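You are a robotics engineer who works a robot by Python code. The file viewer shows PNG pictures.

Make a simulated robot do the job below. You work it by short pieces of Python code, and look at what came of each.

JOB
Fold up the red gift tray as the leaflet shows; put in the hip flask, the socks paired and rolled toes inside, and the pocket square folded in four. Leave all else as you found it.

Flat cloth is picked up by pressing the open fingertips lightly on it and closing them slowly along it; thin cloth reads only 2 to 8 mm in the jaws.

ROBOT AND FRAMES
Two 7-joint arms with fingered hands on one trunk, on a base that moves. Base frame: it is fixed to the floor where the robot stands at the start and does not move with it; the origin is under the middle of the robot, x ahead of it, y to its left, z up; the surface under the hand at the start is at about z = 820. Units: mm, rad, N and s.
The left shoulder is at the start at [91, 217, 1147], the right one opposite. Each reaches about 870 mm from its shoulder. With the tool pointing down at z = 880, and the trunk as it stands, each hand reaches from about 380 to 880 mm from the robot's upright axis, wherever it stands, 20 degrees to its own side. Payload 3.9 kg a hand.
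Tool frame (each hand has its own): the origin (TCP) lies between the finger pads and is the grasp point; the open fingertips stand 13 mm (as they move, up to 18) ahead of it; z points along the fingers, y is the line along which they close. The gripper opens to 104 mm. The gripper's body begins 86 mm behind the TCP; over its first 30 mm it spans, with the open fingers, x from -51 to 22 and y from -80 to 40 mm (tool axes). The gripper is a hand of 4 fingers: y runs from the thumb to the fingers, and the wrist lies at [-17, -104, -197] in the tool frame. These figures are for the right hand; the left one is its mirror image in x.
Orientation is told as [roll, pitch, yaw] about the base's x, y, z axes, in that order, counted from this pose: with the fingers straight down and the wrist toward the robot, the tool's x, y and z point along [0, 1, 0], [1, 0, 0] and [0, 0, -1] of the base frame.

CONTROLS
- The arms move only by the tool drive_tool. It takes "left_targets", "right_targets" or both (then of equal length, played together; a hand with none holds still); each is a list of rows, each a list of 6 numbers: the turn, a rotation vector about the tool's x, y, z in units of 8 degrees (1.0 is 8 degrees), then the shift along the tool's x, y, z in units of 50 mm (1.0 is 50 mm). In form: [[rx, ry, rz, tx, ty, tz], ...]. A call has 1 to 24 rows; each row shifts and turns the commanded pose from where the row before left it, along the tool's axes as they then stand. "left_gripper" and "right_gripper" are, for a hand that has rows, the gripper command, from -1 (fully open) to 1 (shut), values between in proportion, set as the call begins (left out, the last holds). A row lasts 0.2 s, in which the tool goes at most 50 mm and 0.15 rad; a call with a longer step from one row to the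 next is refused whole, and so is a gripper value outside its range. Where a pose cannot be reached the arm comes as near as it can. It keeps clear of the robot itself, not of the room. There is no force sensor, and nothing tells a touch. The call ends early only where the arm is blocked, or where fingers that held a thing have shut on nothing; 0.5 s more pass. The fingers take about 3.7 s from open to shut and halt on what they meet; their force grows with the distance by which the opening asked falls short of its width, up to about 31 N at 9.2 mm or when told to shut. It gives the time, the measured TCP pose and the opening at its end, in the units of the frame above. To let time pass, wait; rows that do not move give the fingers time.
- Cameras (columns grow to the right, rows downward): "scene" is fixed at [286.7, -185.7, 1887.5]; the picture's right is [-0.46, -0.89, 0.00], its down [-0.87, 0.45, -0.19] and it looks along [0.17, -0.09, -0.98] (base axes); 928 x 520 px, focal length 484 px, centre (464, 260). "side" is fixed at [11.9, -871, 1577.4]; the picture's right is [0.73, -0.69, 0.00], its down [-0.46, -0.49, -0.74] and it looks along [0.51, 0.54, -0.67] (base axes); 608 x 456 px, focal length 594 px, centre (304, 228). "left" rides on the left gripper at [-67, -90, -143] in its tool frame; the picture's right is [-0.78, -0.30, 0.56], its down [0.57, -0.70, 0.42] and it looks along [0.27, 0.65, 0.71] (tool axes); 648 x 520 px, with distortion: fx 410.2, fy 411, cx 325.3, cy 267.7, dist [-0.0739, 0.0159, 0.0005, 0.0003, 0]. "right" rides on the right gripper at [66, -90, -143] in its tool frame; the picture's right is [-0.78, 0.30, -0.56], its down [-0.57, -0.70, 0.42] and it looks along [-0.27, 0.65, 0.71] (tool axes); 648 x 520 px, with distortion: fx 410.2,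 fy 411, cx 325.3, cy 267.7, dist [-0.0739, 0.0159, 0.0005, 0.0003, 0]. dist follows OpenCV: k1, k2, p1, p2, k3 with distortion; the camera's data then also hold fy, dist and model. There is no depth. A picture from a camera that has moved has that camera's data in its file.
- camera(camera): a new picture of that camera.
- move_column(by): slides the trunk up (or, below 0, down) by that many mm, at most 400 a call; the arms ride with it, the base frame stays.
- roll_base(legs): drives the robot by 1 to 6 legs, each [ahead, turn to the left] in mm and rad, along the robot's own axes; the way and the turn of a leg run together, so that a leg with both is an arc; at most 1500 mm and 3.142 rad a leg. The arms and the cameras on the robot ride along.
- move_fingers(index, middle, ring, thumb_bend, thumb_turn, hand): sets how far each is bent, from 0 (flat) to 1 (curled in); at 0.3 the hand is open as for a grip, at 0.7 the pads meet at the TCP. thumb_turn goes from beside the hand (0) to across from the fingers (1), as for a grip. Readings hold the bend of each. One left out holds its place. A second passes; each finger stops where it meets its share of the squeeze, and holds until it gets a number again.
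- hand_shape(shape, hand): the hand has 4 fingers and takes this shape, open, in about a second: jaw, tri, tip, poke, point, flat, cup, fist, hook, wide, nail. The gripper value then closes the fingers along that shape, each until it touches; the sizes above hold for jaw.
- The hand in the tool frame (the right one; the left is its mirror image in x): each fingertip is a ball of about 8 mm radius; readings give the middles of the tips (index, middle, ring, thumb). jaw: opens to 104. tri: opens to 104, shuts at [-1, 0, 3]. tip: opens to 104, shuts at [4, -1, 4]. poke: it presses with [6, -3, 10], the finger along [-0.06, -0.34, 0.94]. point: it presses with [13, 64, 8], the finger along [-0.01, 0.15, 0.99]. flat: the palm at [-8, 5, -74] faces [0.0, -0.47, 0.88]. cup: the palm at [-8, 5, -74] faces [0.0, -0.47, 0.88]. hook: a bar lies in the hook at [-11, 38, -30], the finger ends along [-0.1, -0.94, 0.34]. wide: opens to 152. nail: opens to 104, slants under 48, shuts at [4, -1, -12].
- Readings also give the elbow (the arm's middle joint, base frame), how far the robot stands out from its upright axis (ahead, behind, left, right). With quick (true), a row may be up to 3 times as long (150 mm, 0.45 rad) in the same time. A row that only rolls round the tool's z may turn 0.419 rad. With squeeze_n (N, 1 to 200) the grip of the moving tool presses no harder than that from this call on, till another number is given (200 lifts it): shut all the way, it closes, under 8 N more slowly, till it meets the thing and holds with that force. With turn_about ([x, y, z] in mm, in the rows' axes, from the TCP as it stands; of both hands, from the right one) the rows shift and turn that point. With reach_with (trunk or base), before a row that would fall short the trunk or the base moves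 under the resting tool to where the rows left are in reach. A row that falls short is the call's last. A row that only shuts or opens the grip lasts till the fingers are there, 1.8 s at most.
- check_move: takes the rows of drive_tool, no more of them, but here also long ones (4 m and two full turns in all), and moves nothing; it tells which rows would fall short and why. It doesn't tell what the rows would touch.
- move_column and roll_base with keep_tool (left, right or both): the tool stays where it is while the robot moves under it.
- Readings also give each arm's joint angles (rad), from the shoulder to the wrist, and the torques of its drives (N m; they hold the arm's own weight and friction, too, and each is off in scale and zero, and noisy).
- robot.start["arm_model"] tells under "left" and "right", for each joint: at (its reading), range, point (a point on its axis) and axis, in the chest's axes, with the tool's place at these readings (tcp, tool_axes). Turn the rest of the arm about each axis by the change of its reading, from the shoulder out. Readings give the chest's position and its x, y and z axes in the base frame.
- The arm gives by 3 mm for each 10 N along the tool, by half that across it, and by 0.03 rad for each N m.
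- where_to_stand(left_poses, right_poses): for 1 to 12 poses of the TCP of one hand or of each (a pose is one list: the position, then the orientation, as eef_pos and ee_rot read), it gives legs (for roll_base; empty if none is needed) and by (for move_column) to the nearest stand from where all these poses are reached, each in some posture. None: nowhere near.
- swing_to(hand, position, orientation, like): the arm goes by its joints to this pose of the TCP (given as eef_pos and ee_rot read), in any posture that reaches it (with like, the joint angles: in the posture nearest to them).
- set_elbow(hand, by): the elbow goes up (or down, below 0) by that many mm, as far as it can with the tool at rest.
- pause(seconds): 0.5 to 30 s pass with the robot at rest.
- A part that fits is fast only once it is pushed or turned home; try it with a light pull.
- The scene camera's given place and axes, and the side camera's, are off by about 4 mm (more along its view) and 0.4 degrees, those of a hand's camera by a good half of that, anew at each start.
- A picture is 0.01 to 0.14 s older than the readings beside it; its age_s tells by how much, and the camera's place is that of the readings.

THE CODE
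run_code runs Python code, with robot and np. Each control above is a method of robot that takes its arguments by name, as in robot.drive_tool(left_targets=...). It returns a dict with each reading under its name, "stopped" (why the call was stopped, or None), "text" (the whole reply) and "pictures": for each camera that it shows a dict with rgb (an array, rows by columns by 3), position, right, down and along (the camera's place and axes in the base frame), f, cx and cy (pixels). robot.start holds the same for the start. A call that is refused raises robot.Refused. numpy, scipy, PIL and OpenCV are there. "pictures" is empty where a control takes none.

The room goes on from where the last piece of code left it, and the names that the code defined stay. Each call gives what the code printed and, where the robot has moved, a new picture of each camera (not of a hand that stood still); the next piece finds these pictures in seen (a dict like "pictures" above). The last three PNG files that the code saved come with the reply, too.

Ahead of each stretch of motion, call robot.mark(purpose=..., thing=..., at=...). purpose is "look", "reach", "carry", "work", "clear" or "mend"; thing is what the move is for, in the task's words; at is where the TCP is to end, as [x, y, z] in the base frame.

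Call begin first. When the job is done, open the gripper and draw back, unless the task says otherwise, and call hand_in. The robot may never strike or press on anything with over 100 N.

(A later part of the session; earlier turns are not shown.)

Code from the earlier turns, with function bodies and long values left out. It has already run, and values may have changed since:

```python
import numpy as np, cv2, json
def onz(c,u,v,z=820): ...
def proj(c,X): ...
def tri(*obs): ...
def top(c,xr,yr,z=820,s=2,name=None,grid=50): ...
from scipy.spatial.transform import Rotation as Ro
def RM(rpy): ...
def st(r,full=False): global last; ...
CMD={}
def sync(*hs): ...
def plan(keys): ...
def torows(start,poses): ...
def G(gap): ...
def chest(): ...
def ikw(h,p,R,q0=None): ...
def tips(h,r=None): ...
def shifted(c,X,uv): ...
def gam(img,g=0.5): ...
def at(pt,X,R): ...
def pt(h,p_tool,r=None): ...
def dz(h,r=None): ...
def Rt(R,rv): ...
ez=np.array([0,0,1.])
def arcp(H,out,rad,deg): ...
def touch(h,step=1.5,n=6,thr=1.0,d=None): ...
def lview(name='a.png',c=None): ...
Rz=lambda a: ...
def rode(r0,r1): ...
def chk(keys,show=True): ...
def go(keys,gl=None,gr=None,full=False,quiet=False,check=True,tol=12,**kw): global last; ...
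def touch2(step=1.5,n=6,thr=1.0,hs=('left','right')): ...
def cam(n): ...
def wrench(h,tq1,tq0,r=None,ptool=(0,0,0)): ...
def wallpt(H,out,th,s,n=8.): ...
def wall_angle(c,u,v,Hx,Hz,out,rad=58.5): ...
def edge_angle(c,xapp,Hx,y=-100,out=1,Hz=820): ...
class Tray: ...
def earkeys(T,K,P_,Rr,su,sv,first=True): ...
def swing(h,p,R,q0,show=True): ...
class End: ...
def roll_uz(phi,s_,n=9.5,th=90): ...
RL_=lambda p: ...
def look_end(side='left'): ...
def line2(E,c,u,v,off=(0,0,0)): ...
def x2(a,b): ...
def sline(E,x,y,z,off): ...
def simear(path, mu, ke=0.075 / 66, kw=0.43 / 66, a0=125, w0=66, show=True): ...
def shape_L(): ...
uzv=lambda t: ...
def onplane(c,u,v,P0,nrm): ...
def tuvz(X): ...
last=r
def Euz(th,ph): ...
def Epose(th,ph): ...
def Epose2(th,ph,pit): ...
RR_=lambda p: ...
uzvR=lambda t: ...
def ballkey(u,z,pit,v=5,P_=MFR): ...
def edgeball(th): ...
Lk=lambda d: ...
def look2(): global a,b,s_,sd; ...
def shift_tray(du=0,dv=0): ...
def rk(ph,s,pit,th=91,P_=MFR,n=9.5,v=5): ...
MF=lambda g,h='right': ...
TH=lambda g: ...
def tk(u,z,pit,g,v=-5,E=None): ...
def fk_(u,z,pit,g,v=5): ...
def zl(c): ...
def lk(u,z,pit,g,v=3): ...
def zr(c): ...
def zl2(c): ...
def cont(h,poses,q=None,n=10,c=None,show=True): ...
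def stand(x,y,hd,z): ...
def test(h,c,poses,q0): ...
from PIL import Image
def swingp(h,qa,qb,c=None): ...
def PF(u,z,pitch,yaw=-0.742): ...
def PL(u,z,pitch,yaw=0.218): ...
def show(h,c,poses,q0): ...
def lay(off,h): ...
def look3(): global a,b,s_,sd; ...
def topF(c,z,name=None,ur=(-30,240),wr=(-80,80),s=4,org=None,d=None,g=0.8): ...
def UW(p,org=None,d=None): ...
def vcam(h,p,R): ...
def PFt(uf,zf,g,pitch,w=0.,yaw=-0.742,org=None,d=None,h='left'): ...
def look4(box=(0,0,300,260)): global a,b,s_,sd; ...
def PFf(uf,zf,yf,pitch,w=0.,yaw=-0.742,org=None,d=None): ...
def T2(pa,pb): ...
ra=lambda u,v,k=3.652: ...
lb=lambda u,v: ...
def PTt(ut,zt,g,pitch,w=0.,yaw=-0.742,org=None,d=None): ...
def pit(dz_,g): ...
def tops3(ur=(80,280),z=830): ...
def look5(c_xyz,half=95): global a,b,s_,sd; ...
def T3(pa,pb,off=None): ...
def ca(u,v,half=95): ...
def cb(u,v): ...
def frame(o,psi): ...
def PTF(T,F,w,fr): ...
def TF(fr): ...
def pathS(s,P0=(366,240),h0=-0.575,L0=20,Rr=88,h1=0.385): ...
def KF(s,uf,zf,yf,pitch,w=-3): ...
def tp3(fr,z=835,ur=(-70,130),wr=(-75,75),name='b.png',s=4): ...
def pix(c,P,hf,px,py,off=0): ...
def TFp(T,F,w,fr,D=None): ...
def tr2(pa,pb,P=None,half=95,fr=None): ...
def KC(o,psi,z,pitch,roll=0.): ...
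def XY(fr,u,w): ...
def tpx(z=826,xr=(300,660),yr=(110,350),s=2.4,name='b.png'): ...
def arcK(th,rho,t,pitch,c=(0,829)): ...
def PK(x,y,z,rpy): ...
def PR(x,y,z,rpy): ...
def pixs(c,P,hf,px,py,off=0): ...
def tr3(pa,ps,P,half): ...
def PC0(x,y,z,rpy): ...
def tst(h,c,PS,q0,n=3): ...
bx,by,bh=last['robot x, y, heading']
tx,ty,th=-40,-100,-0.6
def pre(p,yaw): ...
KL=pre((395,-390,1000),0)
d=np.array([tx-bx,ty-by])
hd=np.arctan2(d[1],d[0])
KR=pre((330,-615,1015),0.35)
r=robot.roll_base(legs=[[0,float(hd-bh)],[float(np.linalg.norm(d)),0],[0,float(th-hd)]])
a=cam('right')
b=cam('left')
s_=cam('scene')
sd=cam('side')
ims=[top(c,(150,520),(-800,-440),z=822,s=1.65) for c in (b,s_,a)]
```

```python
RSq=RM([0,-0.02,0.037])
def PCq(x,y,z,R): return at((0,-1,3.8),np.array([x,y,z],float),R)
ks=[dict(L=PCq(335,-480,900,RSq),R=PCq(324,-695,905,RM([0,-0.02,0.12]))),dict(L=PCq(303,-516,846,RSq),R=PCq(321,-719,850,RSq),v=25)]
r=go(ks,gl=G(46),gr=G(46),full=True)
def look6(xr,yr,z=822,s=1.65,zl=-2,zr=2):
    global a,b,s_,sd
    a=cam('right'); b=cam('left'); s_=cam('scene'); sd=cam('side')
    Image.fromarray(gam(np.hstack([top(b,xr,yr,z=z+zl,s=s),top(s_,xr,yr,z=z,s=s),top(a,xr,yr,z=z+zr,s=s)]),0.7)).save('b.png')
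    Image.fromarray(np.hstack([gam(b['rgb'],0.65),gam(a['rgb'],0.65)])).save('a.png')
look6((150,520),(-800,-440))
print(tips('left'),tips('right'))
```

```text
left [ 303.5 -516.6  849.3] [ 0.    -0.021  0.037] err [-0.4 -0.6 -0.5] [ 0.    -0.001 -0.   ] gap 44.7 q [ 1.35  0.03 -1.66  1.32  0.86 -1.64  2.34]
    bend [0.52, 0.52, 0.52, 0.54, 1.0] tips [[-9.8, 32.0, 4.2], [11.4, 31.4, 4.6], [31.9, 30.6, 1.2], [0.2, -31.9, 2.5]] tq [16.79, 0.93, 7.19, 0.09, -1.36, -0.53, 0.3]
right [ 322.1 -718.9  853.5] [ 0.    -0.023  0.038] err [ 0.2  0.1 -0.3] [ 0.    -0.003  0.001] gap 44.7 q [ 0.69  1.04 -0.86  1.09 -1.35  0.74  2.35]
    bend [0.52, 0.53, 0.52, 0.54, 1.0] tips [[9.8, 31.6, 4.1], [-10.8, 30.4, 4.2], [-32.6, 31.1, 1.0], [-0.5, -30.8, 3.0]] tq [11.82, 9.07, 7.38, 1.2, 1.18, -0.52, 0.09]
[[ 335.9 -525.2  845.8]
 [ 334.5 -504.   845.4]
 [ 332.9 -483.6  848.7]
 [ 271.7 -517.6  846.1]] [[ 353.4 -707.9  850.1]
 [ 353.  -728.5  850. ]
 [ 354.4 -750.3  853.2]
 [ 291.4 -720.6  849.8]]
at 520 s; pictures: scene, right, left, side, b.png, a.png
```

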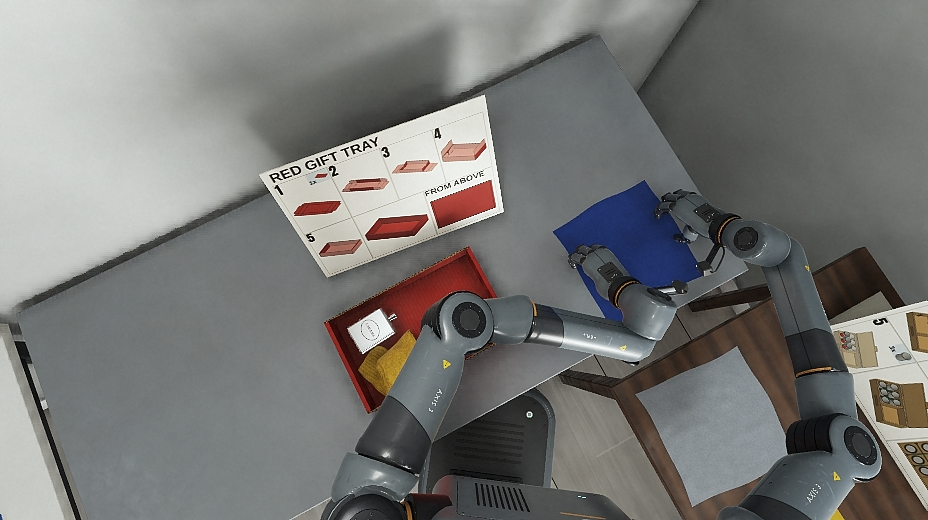

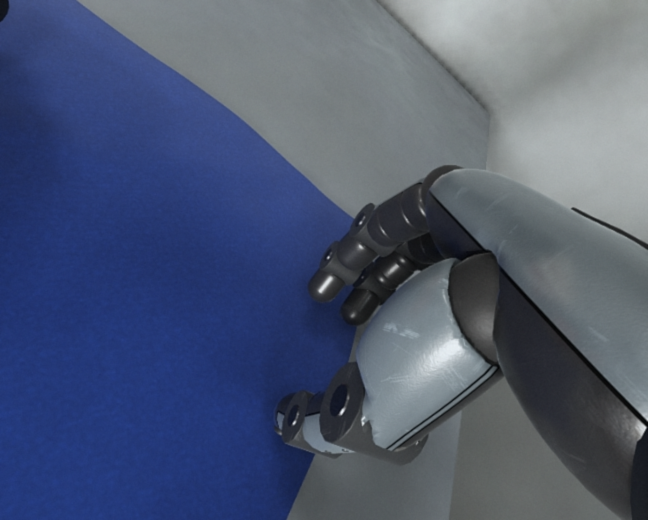

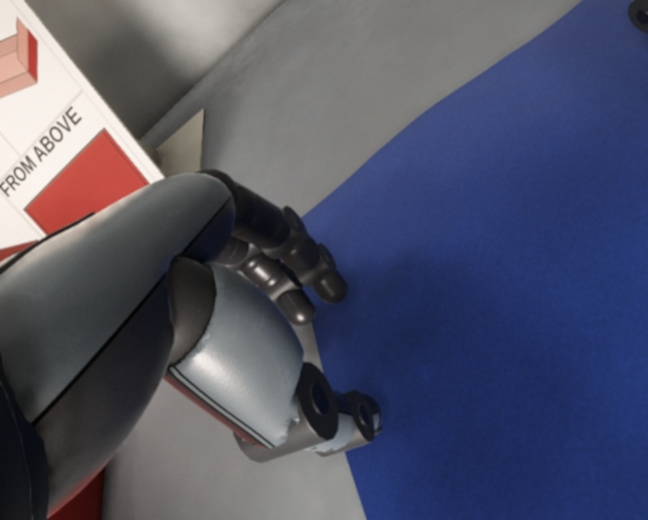

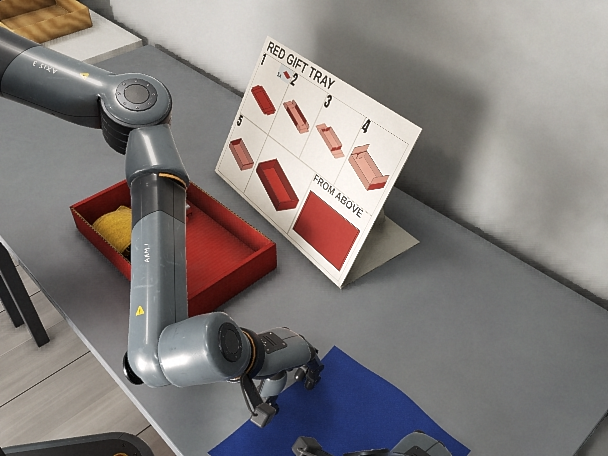

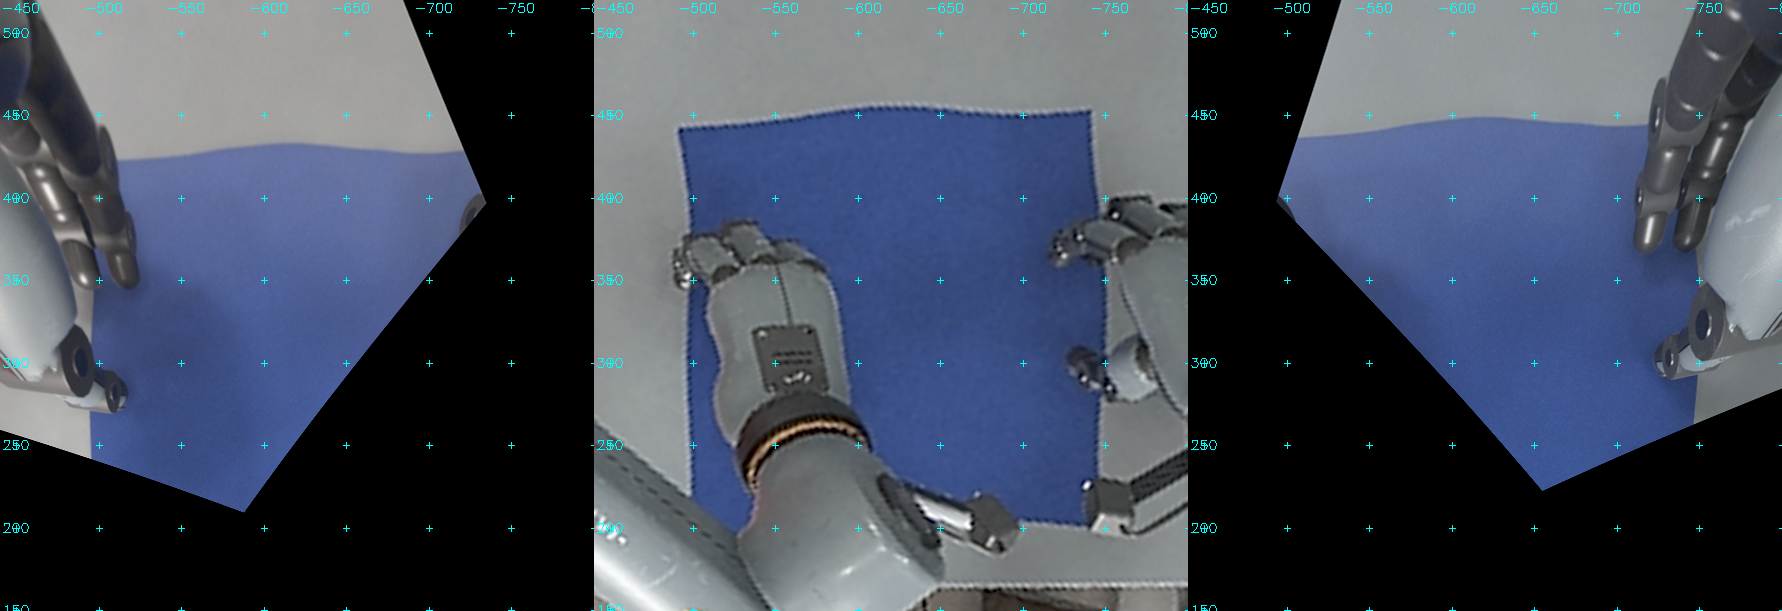

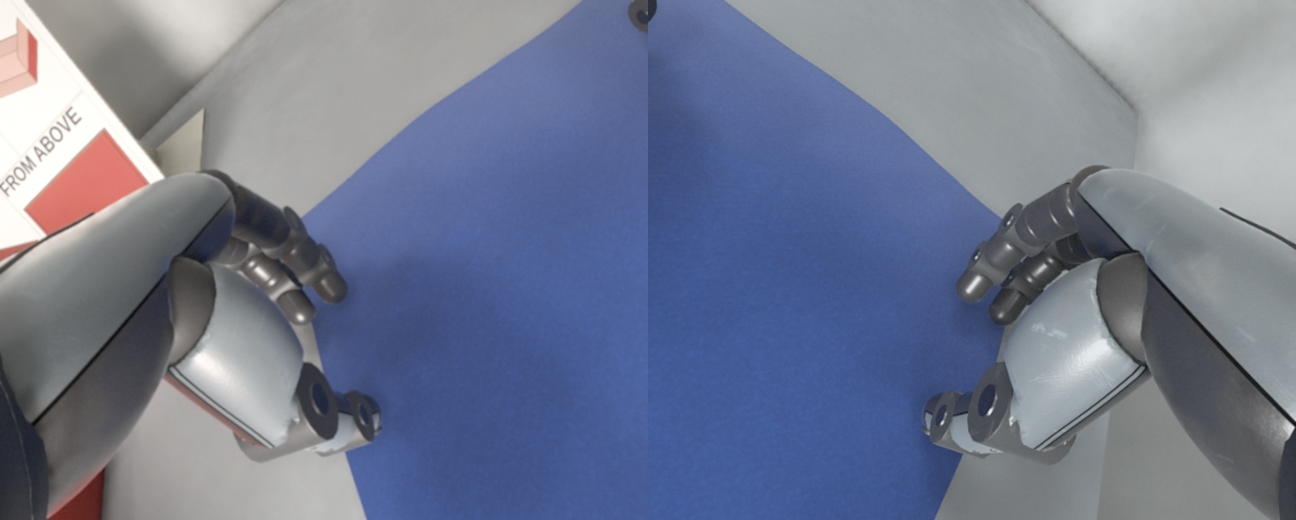

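```python
def zoomov(c,Pc,pts,hf,sc=10,g=0.7,rad=8):
    u,v=proj(c,np.array(Pc,float)); M=np.array([[1,0,-(u-hf)],[0,1,-(v-hf)]],float)*sc
    im=cv2.warpAffine(np.ascontiguousarray(gam(c['rgb'],g)),M,(int(2*hf*sc),int(2*hf*sc)),flags=cv2.INTER_CUBIC)
    for p in pts:
        uu,vv=proj(c,np.array(p,float)); rr=rad*c.get('f',c.get('fx',410))/((np.array(p)-c['position'])@np.array(c['along']))
        cv2.circle(im,(int(round((uu-u+hf)*sc)),int(round((vv-v+hf)*sc))),int(round(rr*sc)),(255,60,60),1)
    return im
TL=tips('left'); TR=tips('right')
oL=np.array([17,-5,2]); oR=np.array([6,-4,-2])
Image.fromarray(np.hstack([zoomov(s_,TL.mean(0)+oL,TL+oL,33,12),zoomov(s_,TR.mean(0)+oR,TR+oR,33,12)])).save('a.png')
Image.fromarray(np.hstack([zoomov(b,TL[[0,3]].mean(0),TL,100,4),zoomov(a,TR[[0,3]].mean(0),TR,100,4)])).save('b.png')
Image.fromarray(zoomov(sd,TL.mean(0)+oL,TL+oL,50,8)).save('c.png')
```

```text
at 520 s; pictures: a.png, b.png, c.png
```

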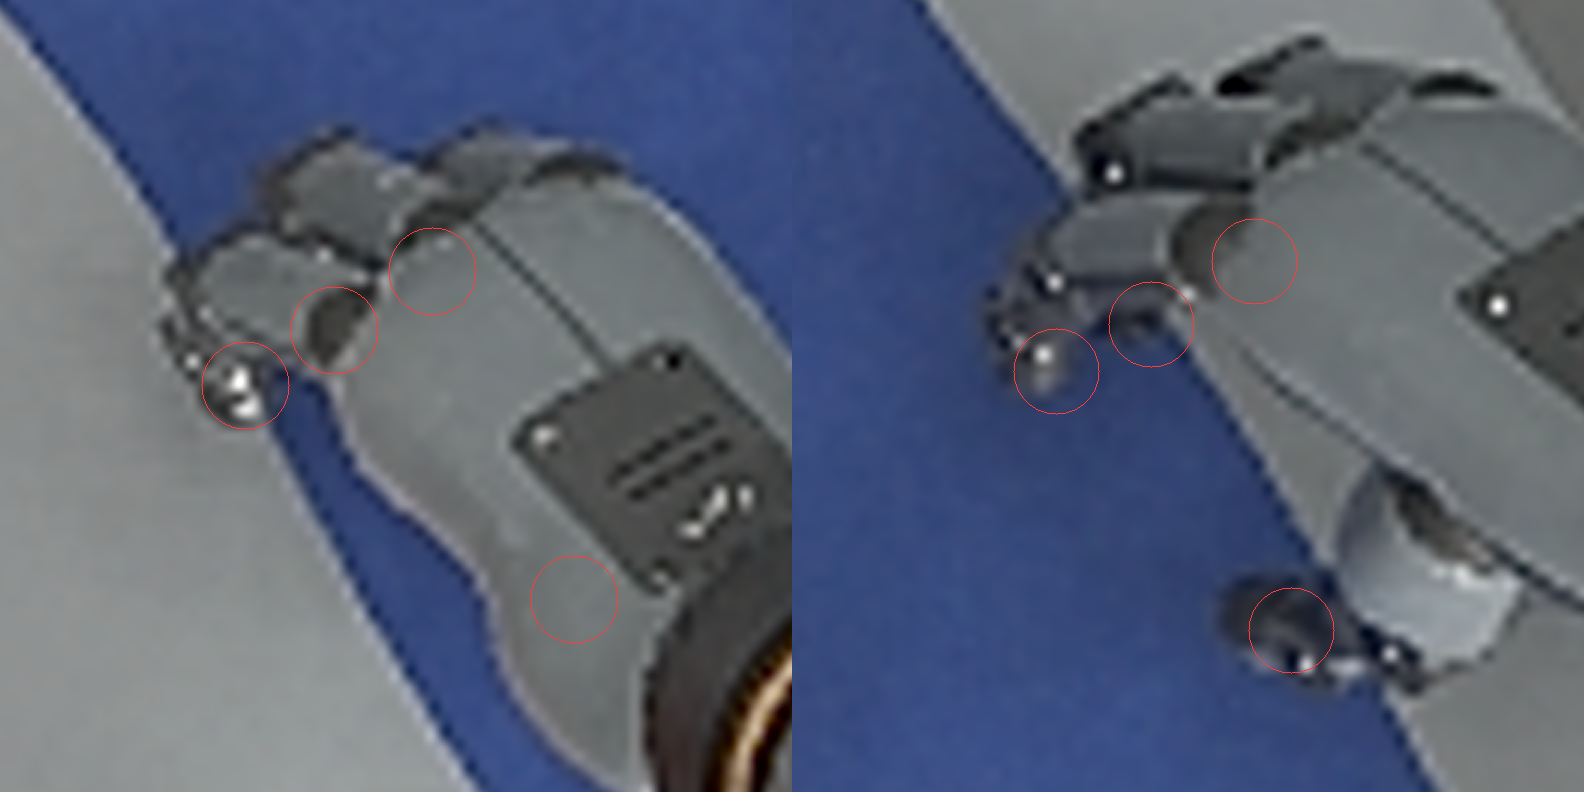

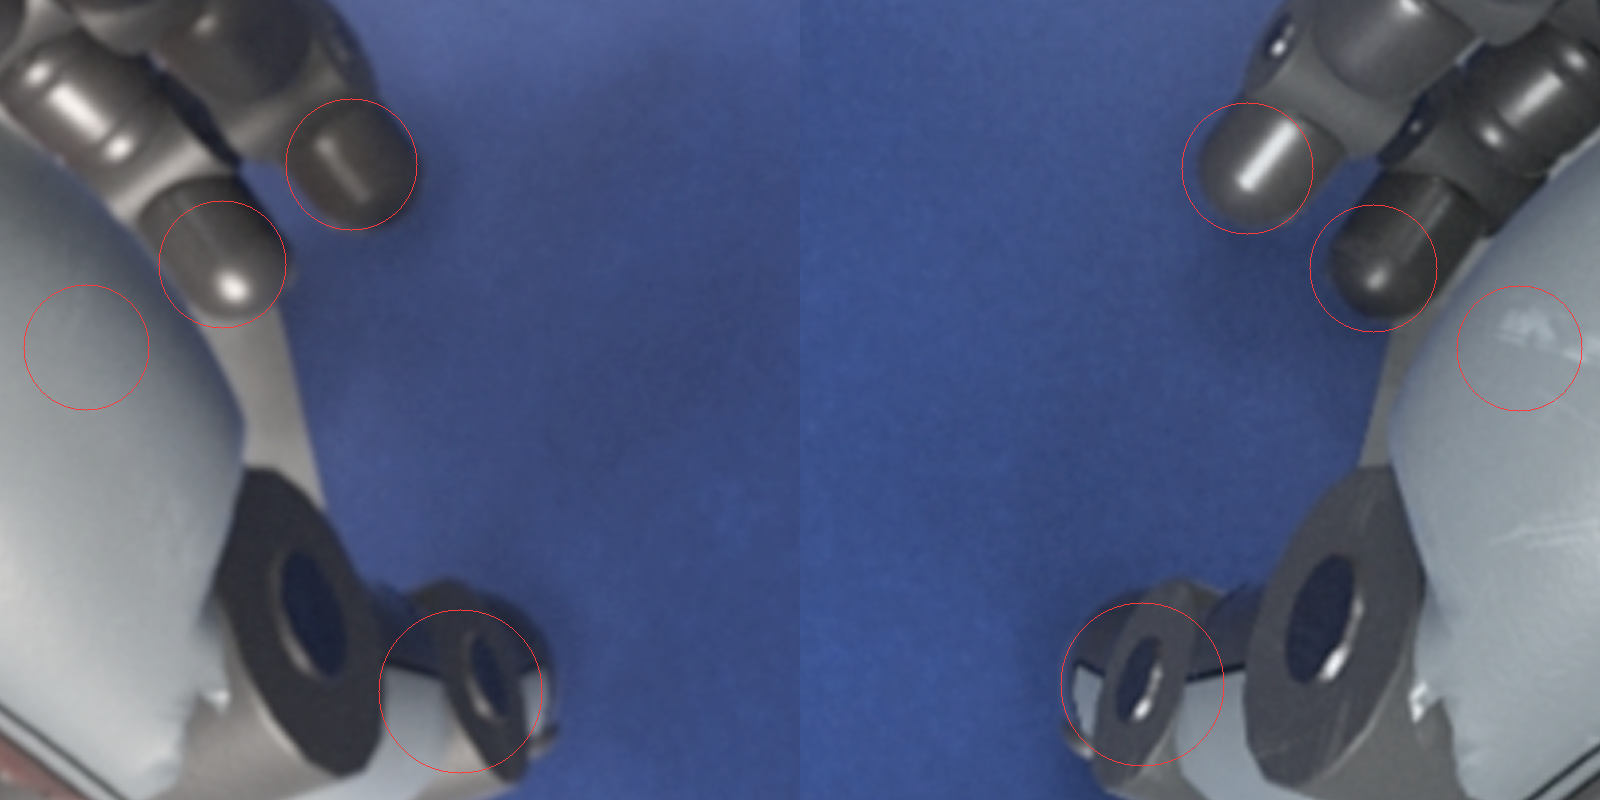

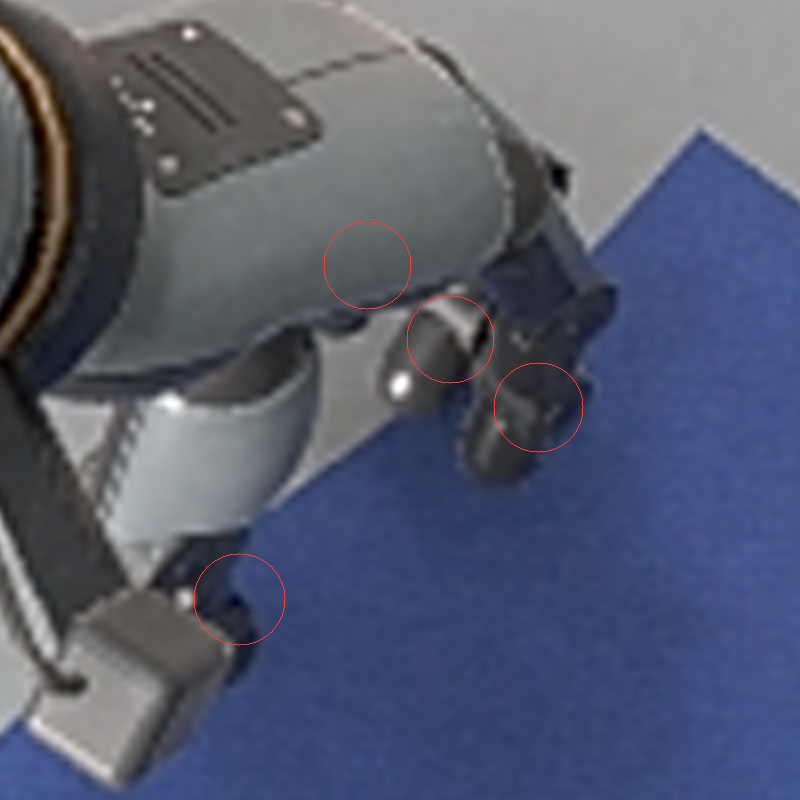

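```python
RSq=RM([0,-0.025,0.037])
r=go([dict(L=PCq(302.5,-517,832,RSq),R=PCq(318.5,-719,835.5,RSq),n=2)],quiet=True)
tqL=r['left_joint torques']; tqR=r['right_joint torques']
r=touch2(step=1.3,n=7,thr=1.0)
print(tips('left'),tips('right'),wrench('left',r['left_joint torques'],tqL),wrench('right',r['right_joint torques'],tqR))
print(r['left_fingertips'],r['right_fingertips'])
```

```text
0 left cmd z 834.5 meas 833.8 err -0.5 df 0.0
0 right cmd z 838.0 meas 838.1 err -0.1 df 0.0
1 left cmd z 833.2 meas 832.8 err -0.2 df 0.0
1 right cmd z 836.7 meas 837.5 err 0.6 df 0.8
2 left cmd z 831.9 meas 832.7 err 1.0 df 0.0
3 left cmd z 830.6 meas 832.6 err 2.2 df 0.0
[[ 336.1 -526.3  829. ]
 [ 334.7 -505.2  828.6]
 [ 333.1 -484.7  831.9]
 [ 271.9 -518.7  829.5]] [[ 351.  -708.4  834.1]
 [ 350.6 -729.   834. ]
 [ 352.  -750.8  837.2]
 [ 288.2 -720.7  834.2]] (array([-0.1, -0.2,  4.2]), 0.28) (array([-0.1, -0.1,  1.2]), 0.61)
[[-9.8, 32.0, 4.2], [11.4, 31.4, 4.6], [31.9, 30.6, 1.2], [0.2, -31.9, 2.5]] [[9.8, 31.6, 4.1], [-10.8, 30.4, 4.2], [-32.6, 31.1, 1.0], [-0.1, -31.6, 2.6]]
at 523 s; pictures: scene, right, left, side
```

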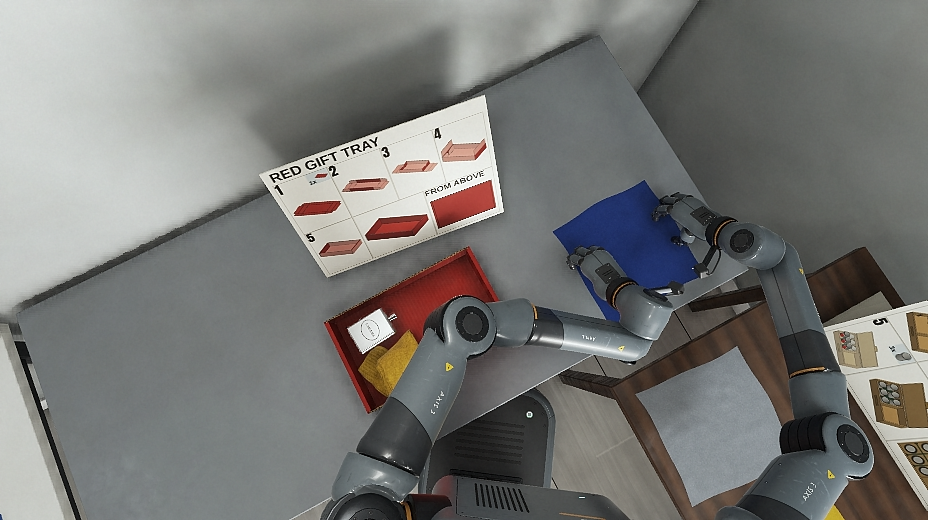

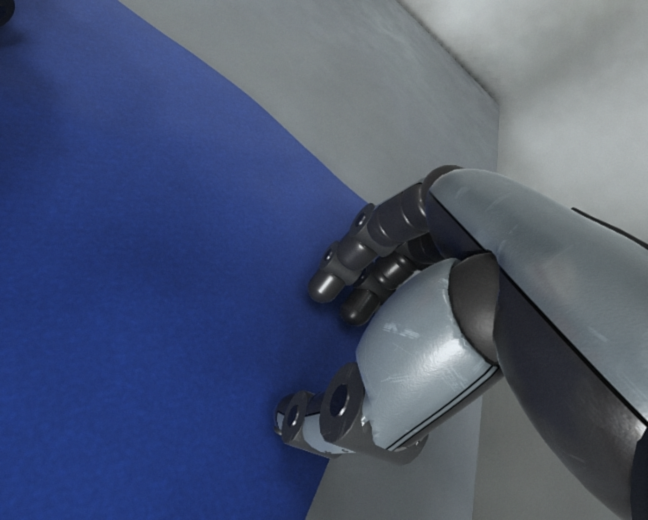

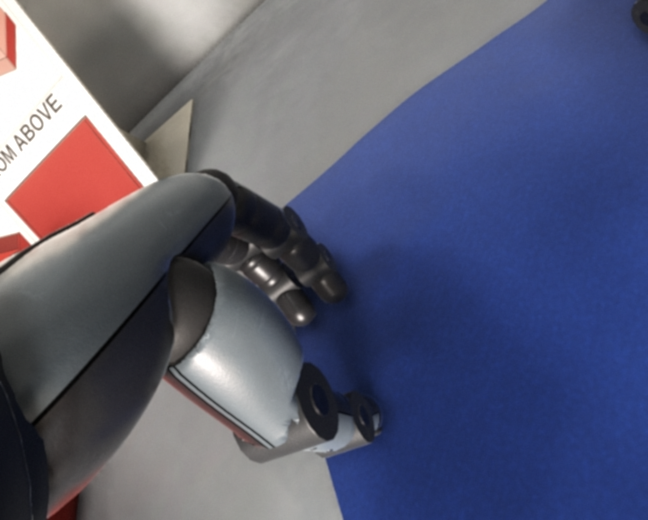

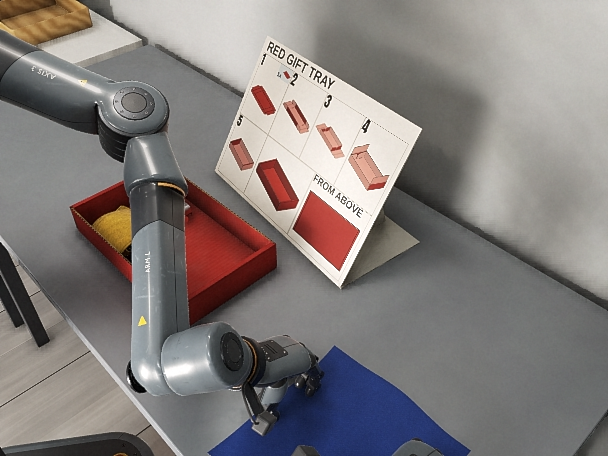

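```python
pl=CMD['left'][0]+CMD['left'][1]@np.array([0,31.5,4.4])
KL=at((0,31.5,4.4),pl+[-0.7,0,0.4],RM([0,-0.048,0.037]))
r=go([dict(L=KL,R=(CMD['right'][0]-1.5*ez,None),n=1)],quiet=True)
print(dz('left'),dz('right'),tips('left'),tips('right'),wrench('left',r['left_joint torques'],tqL),wrench('right',r['right_joint torques'],tqR))
print(r['left_fingertips'],r['right_fingertips'])
```

```text
3.2038844282847094 2.7761900422375447 [[ 334.3 -527.   830.8]
 [ 332.9 -505.9  830.3]
 [ 331.2 -485.4  833.6]
 [ 270.9 -518.9  829.3]] [[ 351.8 -707.1  834.6]
 [ 351.4 -727.7  834.5]
 [ 352.8 -749.5  837.8]
 [ 288.4 -720.5  833.2]] (array([ 0.3, -1.4,  5.2]), 0.55) (array([ 0.8, -0.1,  3.2]), 1.11)
[[-9.8, 32.0, 4.2], [11.4, 31.4, 4.6], [31.9, 30.6, 1.2], [0.7, -31.1, 2.8]] [[9.8, 31.6, 4.1], [-10.8, 30.4, 4.2], [-32.6, 31.1, 1.0], [-1.2, -32.3, 4.1]]
at 524 s; pictures: scene, side
```

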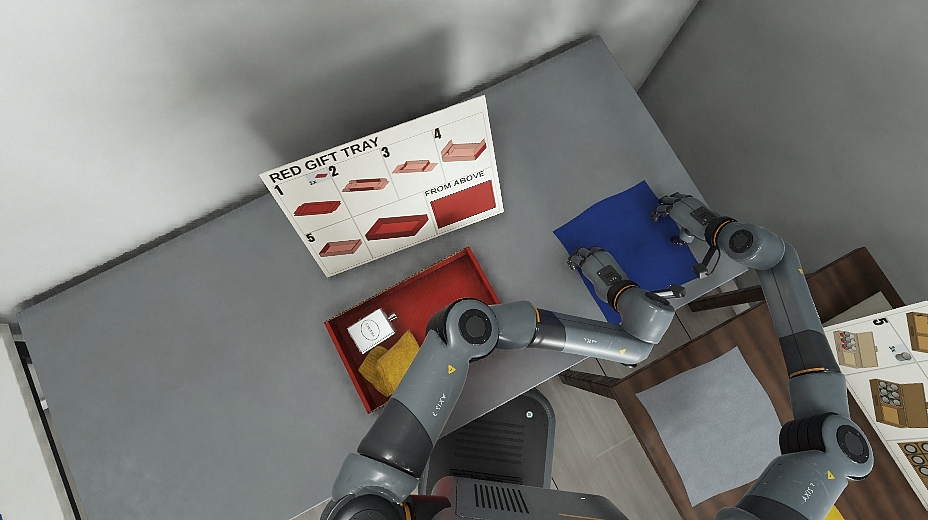

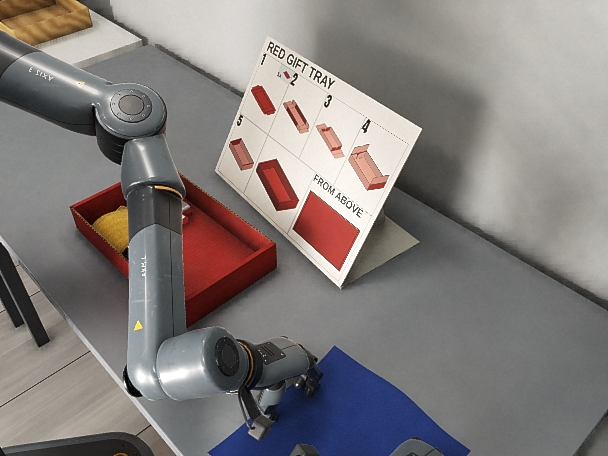

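```python
def thumbpos(h): return CMD[h][0]+CMD[h][1]@np.array([0,-31.5,2.8])
KL=at((0,-31.5,2.8),thumbpos('left')+[0,0,1.8],RM([0,0.008,0.037]))
KR=at((0,-31.5,2.8),thumbpos('right')+[0,0,1.0],RM([0,0.008,0.037]))
r=go([dict(L=KL,R=KR,n=1)],quiet=True)
print(dz('left'),dz('right'),tips('left'),tips('right'),wrench('left',r['left_joint torques'],tqL),wrench('right',r['right_joint torques'],tqR))
print(r['left_fingertips'],r['right_fingertips'],r['left_ee_rot'],r['right_ee_rot'])
```

```text
1.6641658179654542 2.214819970653707 [[ 333.3 -527.5  828.5]
 [ 334.1 -504.9  827.2]
 [ 332.7 -484.5  830.5]
 [ 270.7 -517.8  829.9]] [[ 351.6 -708.   833.2]
 [ 351.  -728.6  833.1]
 [ 352.4 -750.4  836.4]
 [ 288.1 -720.2  834.5]] (array([ 1.1, -0.7,  3.7]), 0.39) (array([ 0.8, -0.3,  2. ]), 0.42)
[[-11.1, 29.8, 3.3], [11.4, 31.4, 4.6], [31.9, 30.6, 1.2], [0.7, -32.5, 2.3]] [[9.8, 31.6, 4.1], [-10.8, 30.4, 4.2], [-32.6, 31.1, 1.0], [-0.5, -32.2, 3.0]] [-0.002, 0.007, 0.035] [-0.002, 0.003, 0.03]
at 524 s; pictures: scene, left, side
```

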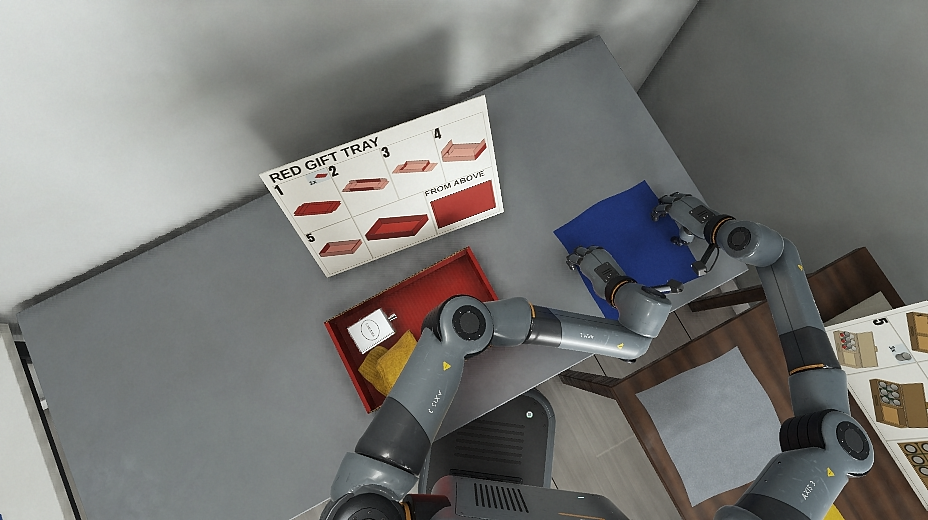

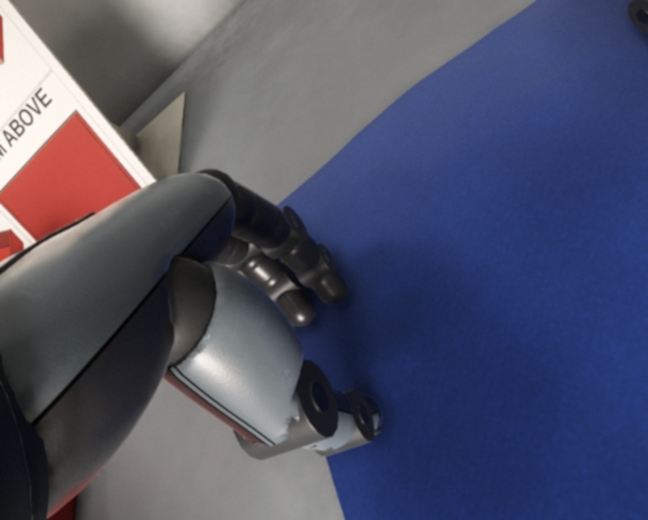

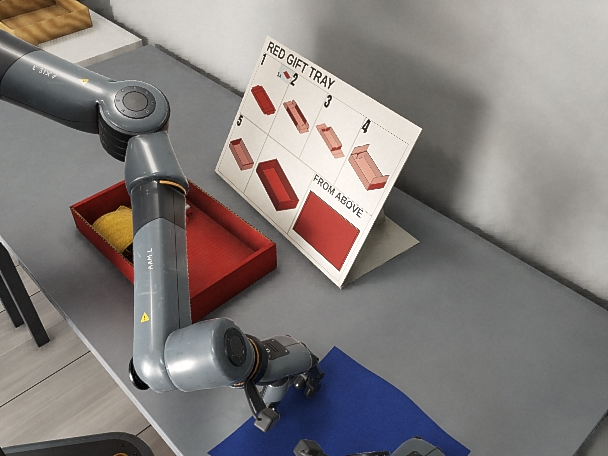

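```python
s0=cam('scene')
KR=at((0,-31.5,2.8),thumbpos('right')+[0,0,0.2],RM([0,0.022,0.037]))
r=go([dict(R=KR,n=1)],quiet=True); print(dz('right'),r['right_fingertips'])
robot.mark(purpose='work',thing='pocket square: pinch the middle line for the first fold',at=CMD['left'][0].tolist())
r=go([dict(L=(CMD['left'][0]+0.6*ez,None),R=(CMD['right'][0]+0.6*ez,None),n=10)],gl=1.0,gr=1.0,squeeze_n=7,full=True)
look6((150,520),(-800,-440))
Image.fromarray(np.hstack([top(c,(150,520),(-800,-440),z=822,s=2.3) for c in (s0,s_)])).save('c.png')
```

```text
2.7563547311464163 [[9.8, 31.6, 4.1], [-10.8, 30.3, 3.8], [-32.6, 31.1, 1.0], [-0.5, -32.2, 3.0]]
left [ 302.3 -517.9  833.3] [0.    0.004 0.035] err [-0.5 -0.9  2.4] [ 0.    -0.004 -0.002] gap 0.0 q [ 1.32  0.01 -1.67  1.27  0.85 -1.6   2.32]
    bend [0.69, 0.71, 0.72, 0.7, 1.0] tips [[-7.2, 5.5, 4.7], [11.2, 4.5, 5.0], [29.1, 0.8, 1.3], [0.0, -10.3, 3.8]] tq [15.2, 0.47, 5.92, 0.35, -0.62, -0.28, 0.24]
right [ 319.5 -718.7  837.4] [0.    0.023 0.039] err [-0.   0.3  1.9] [-0.     0.001  0.002] gap 0.0 q [ 0.72  1.01 -0.89  1.04 -1.37  0.76  2.36]
    bend [0.7, 0.71, 0.72, 0.7, 1.0] tips [[6.9, 2.8, 4.1], [-11.4, 1.6, 3.8], [-29.1, 1.1, -0.7], [0.1, -5.8, 3.7]] tq [10.83, 8.35, 6.22, 0.73, 0.87, -0.55, -0.03]
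at 529 s; pictures: scene, right, left, side, b.png, a.png, c.png
```

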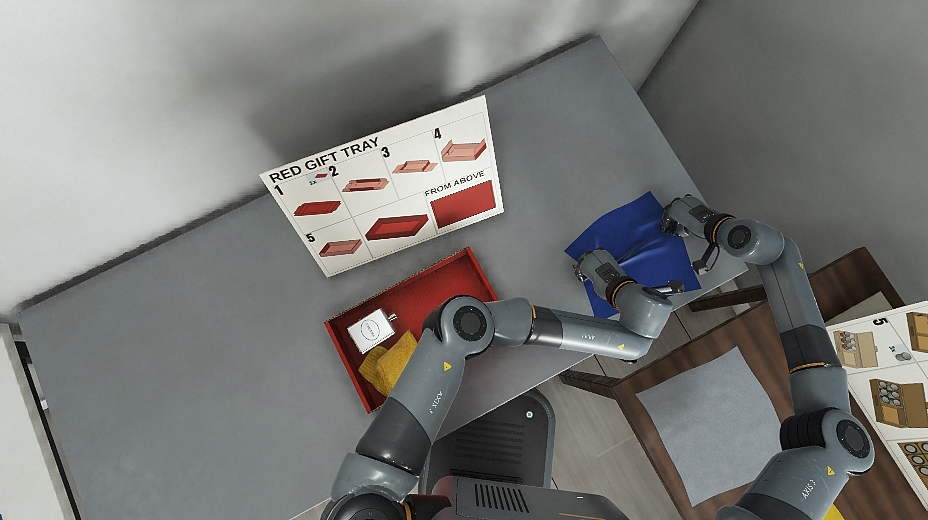

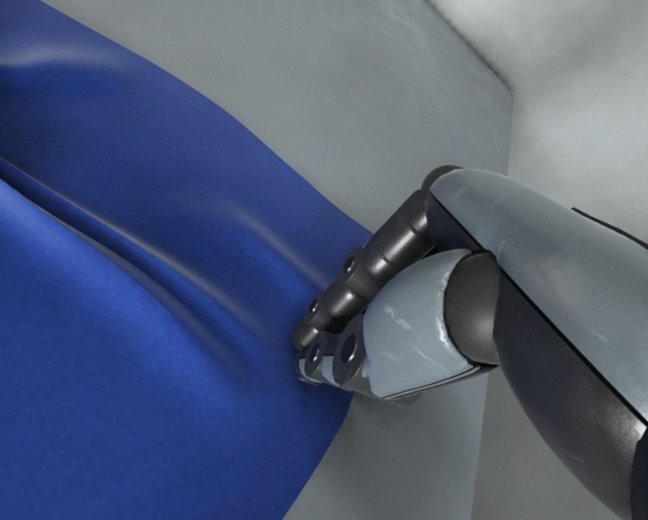

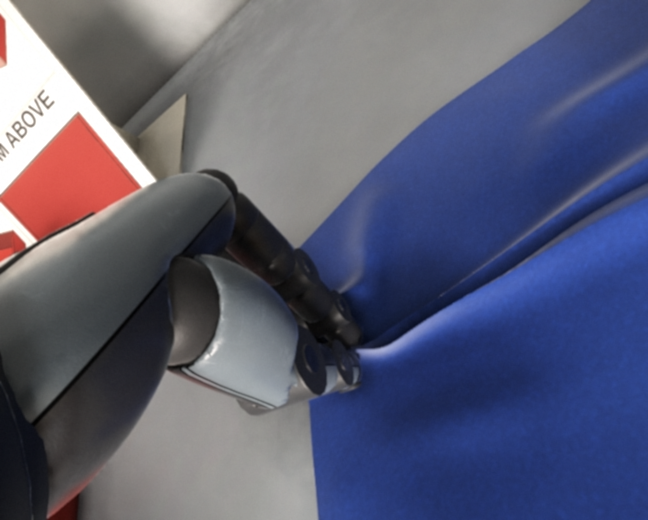

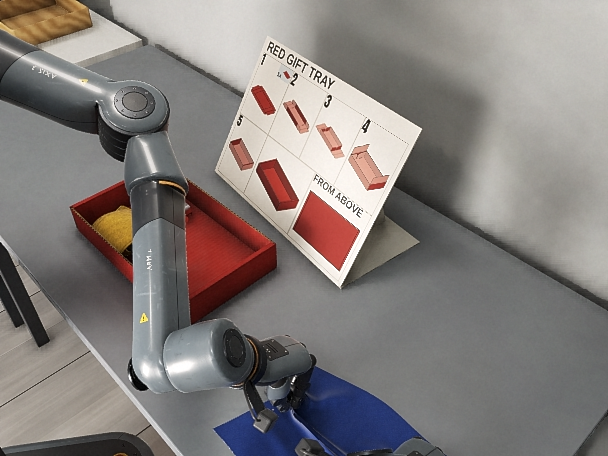

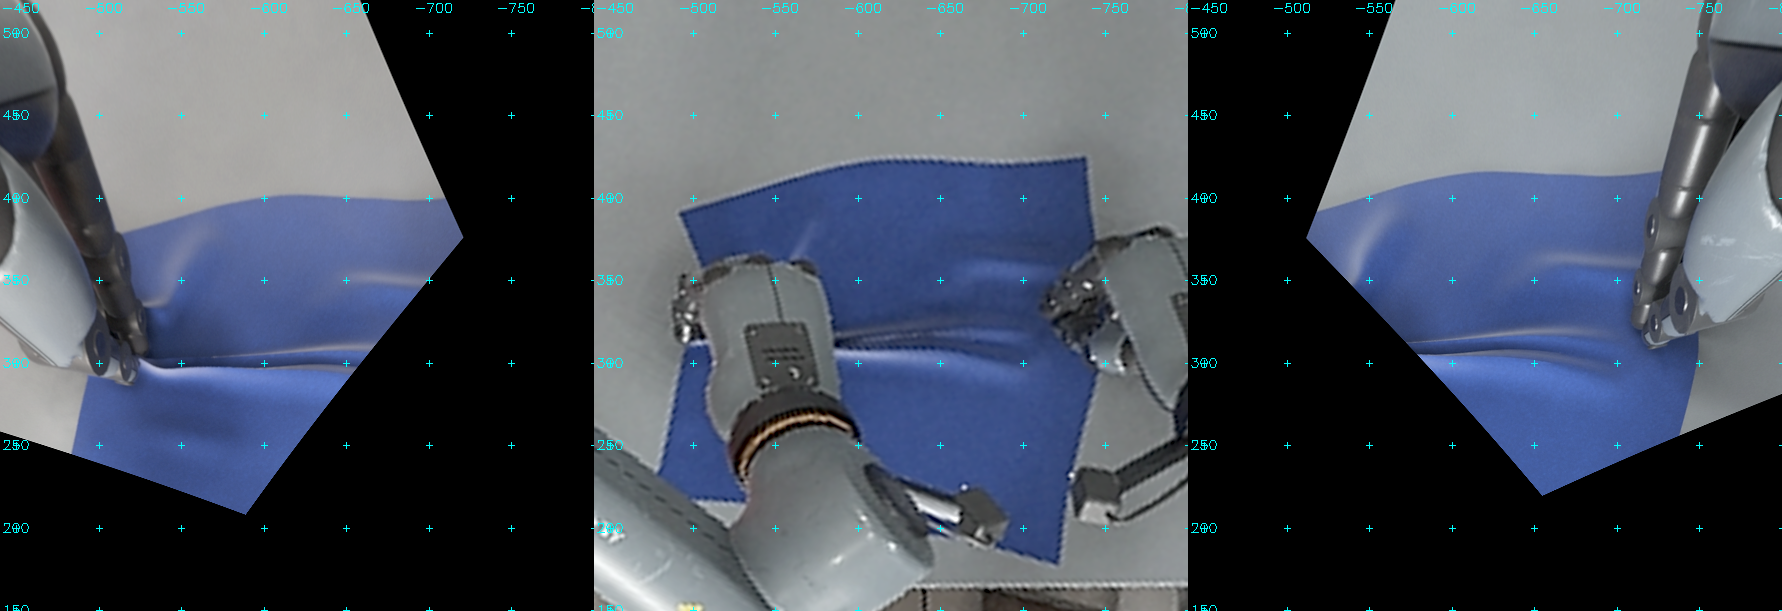

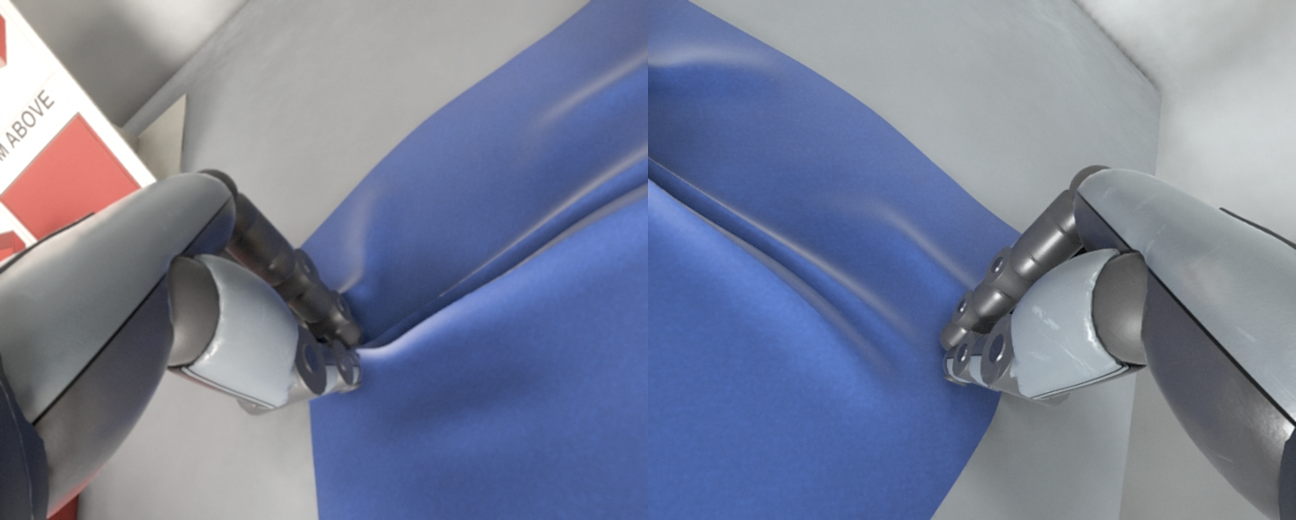

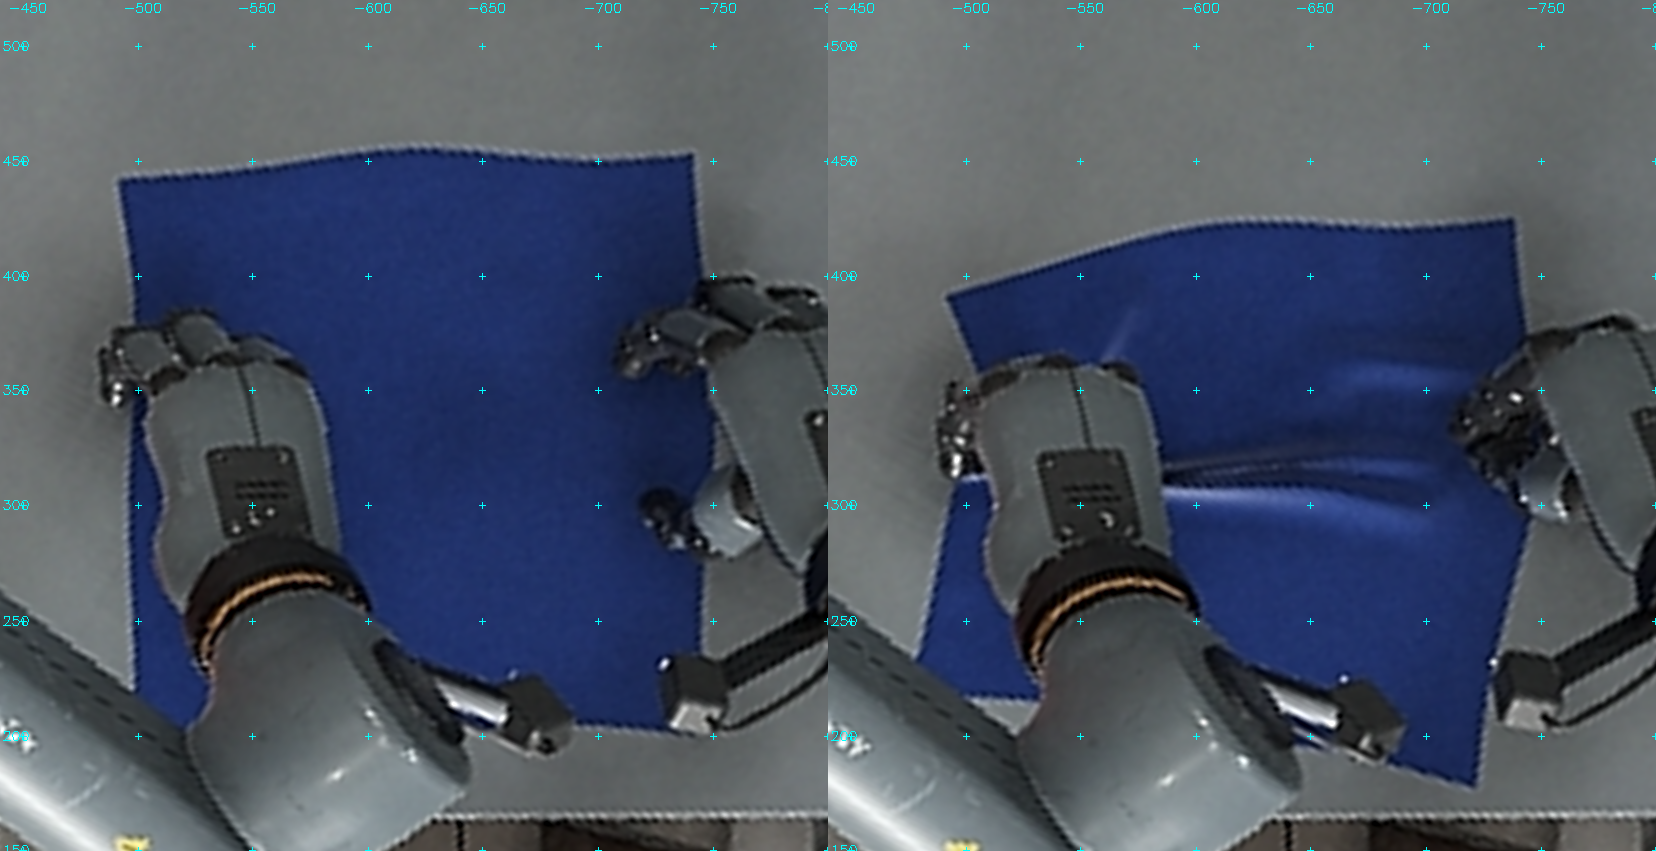

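```python
TL=tips('left')
Image.fromarray(np.hstack([zoomov(sd,TL.mean(0)+[22,-20,0],[],50,8,g=0.55),zoomov(s_,TL.mean(0)+[35,-5,0],[],33.4,12,g=0.55)[:800,:800]])).save('a.png')
Image.fromarray(zoomov(b,TL.mean(0)+[15,-10,0],[],115,4,g=0.5)).save('b.png')
Image.fromarray(gam(top(s_,(160,440),(-770,-460),z=822,s=3.2,grid=20),0.6)).save('c.png')
```

```text
at 529 s; pictures: a.png, b.png, c.png
```

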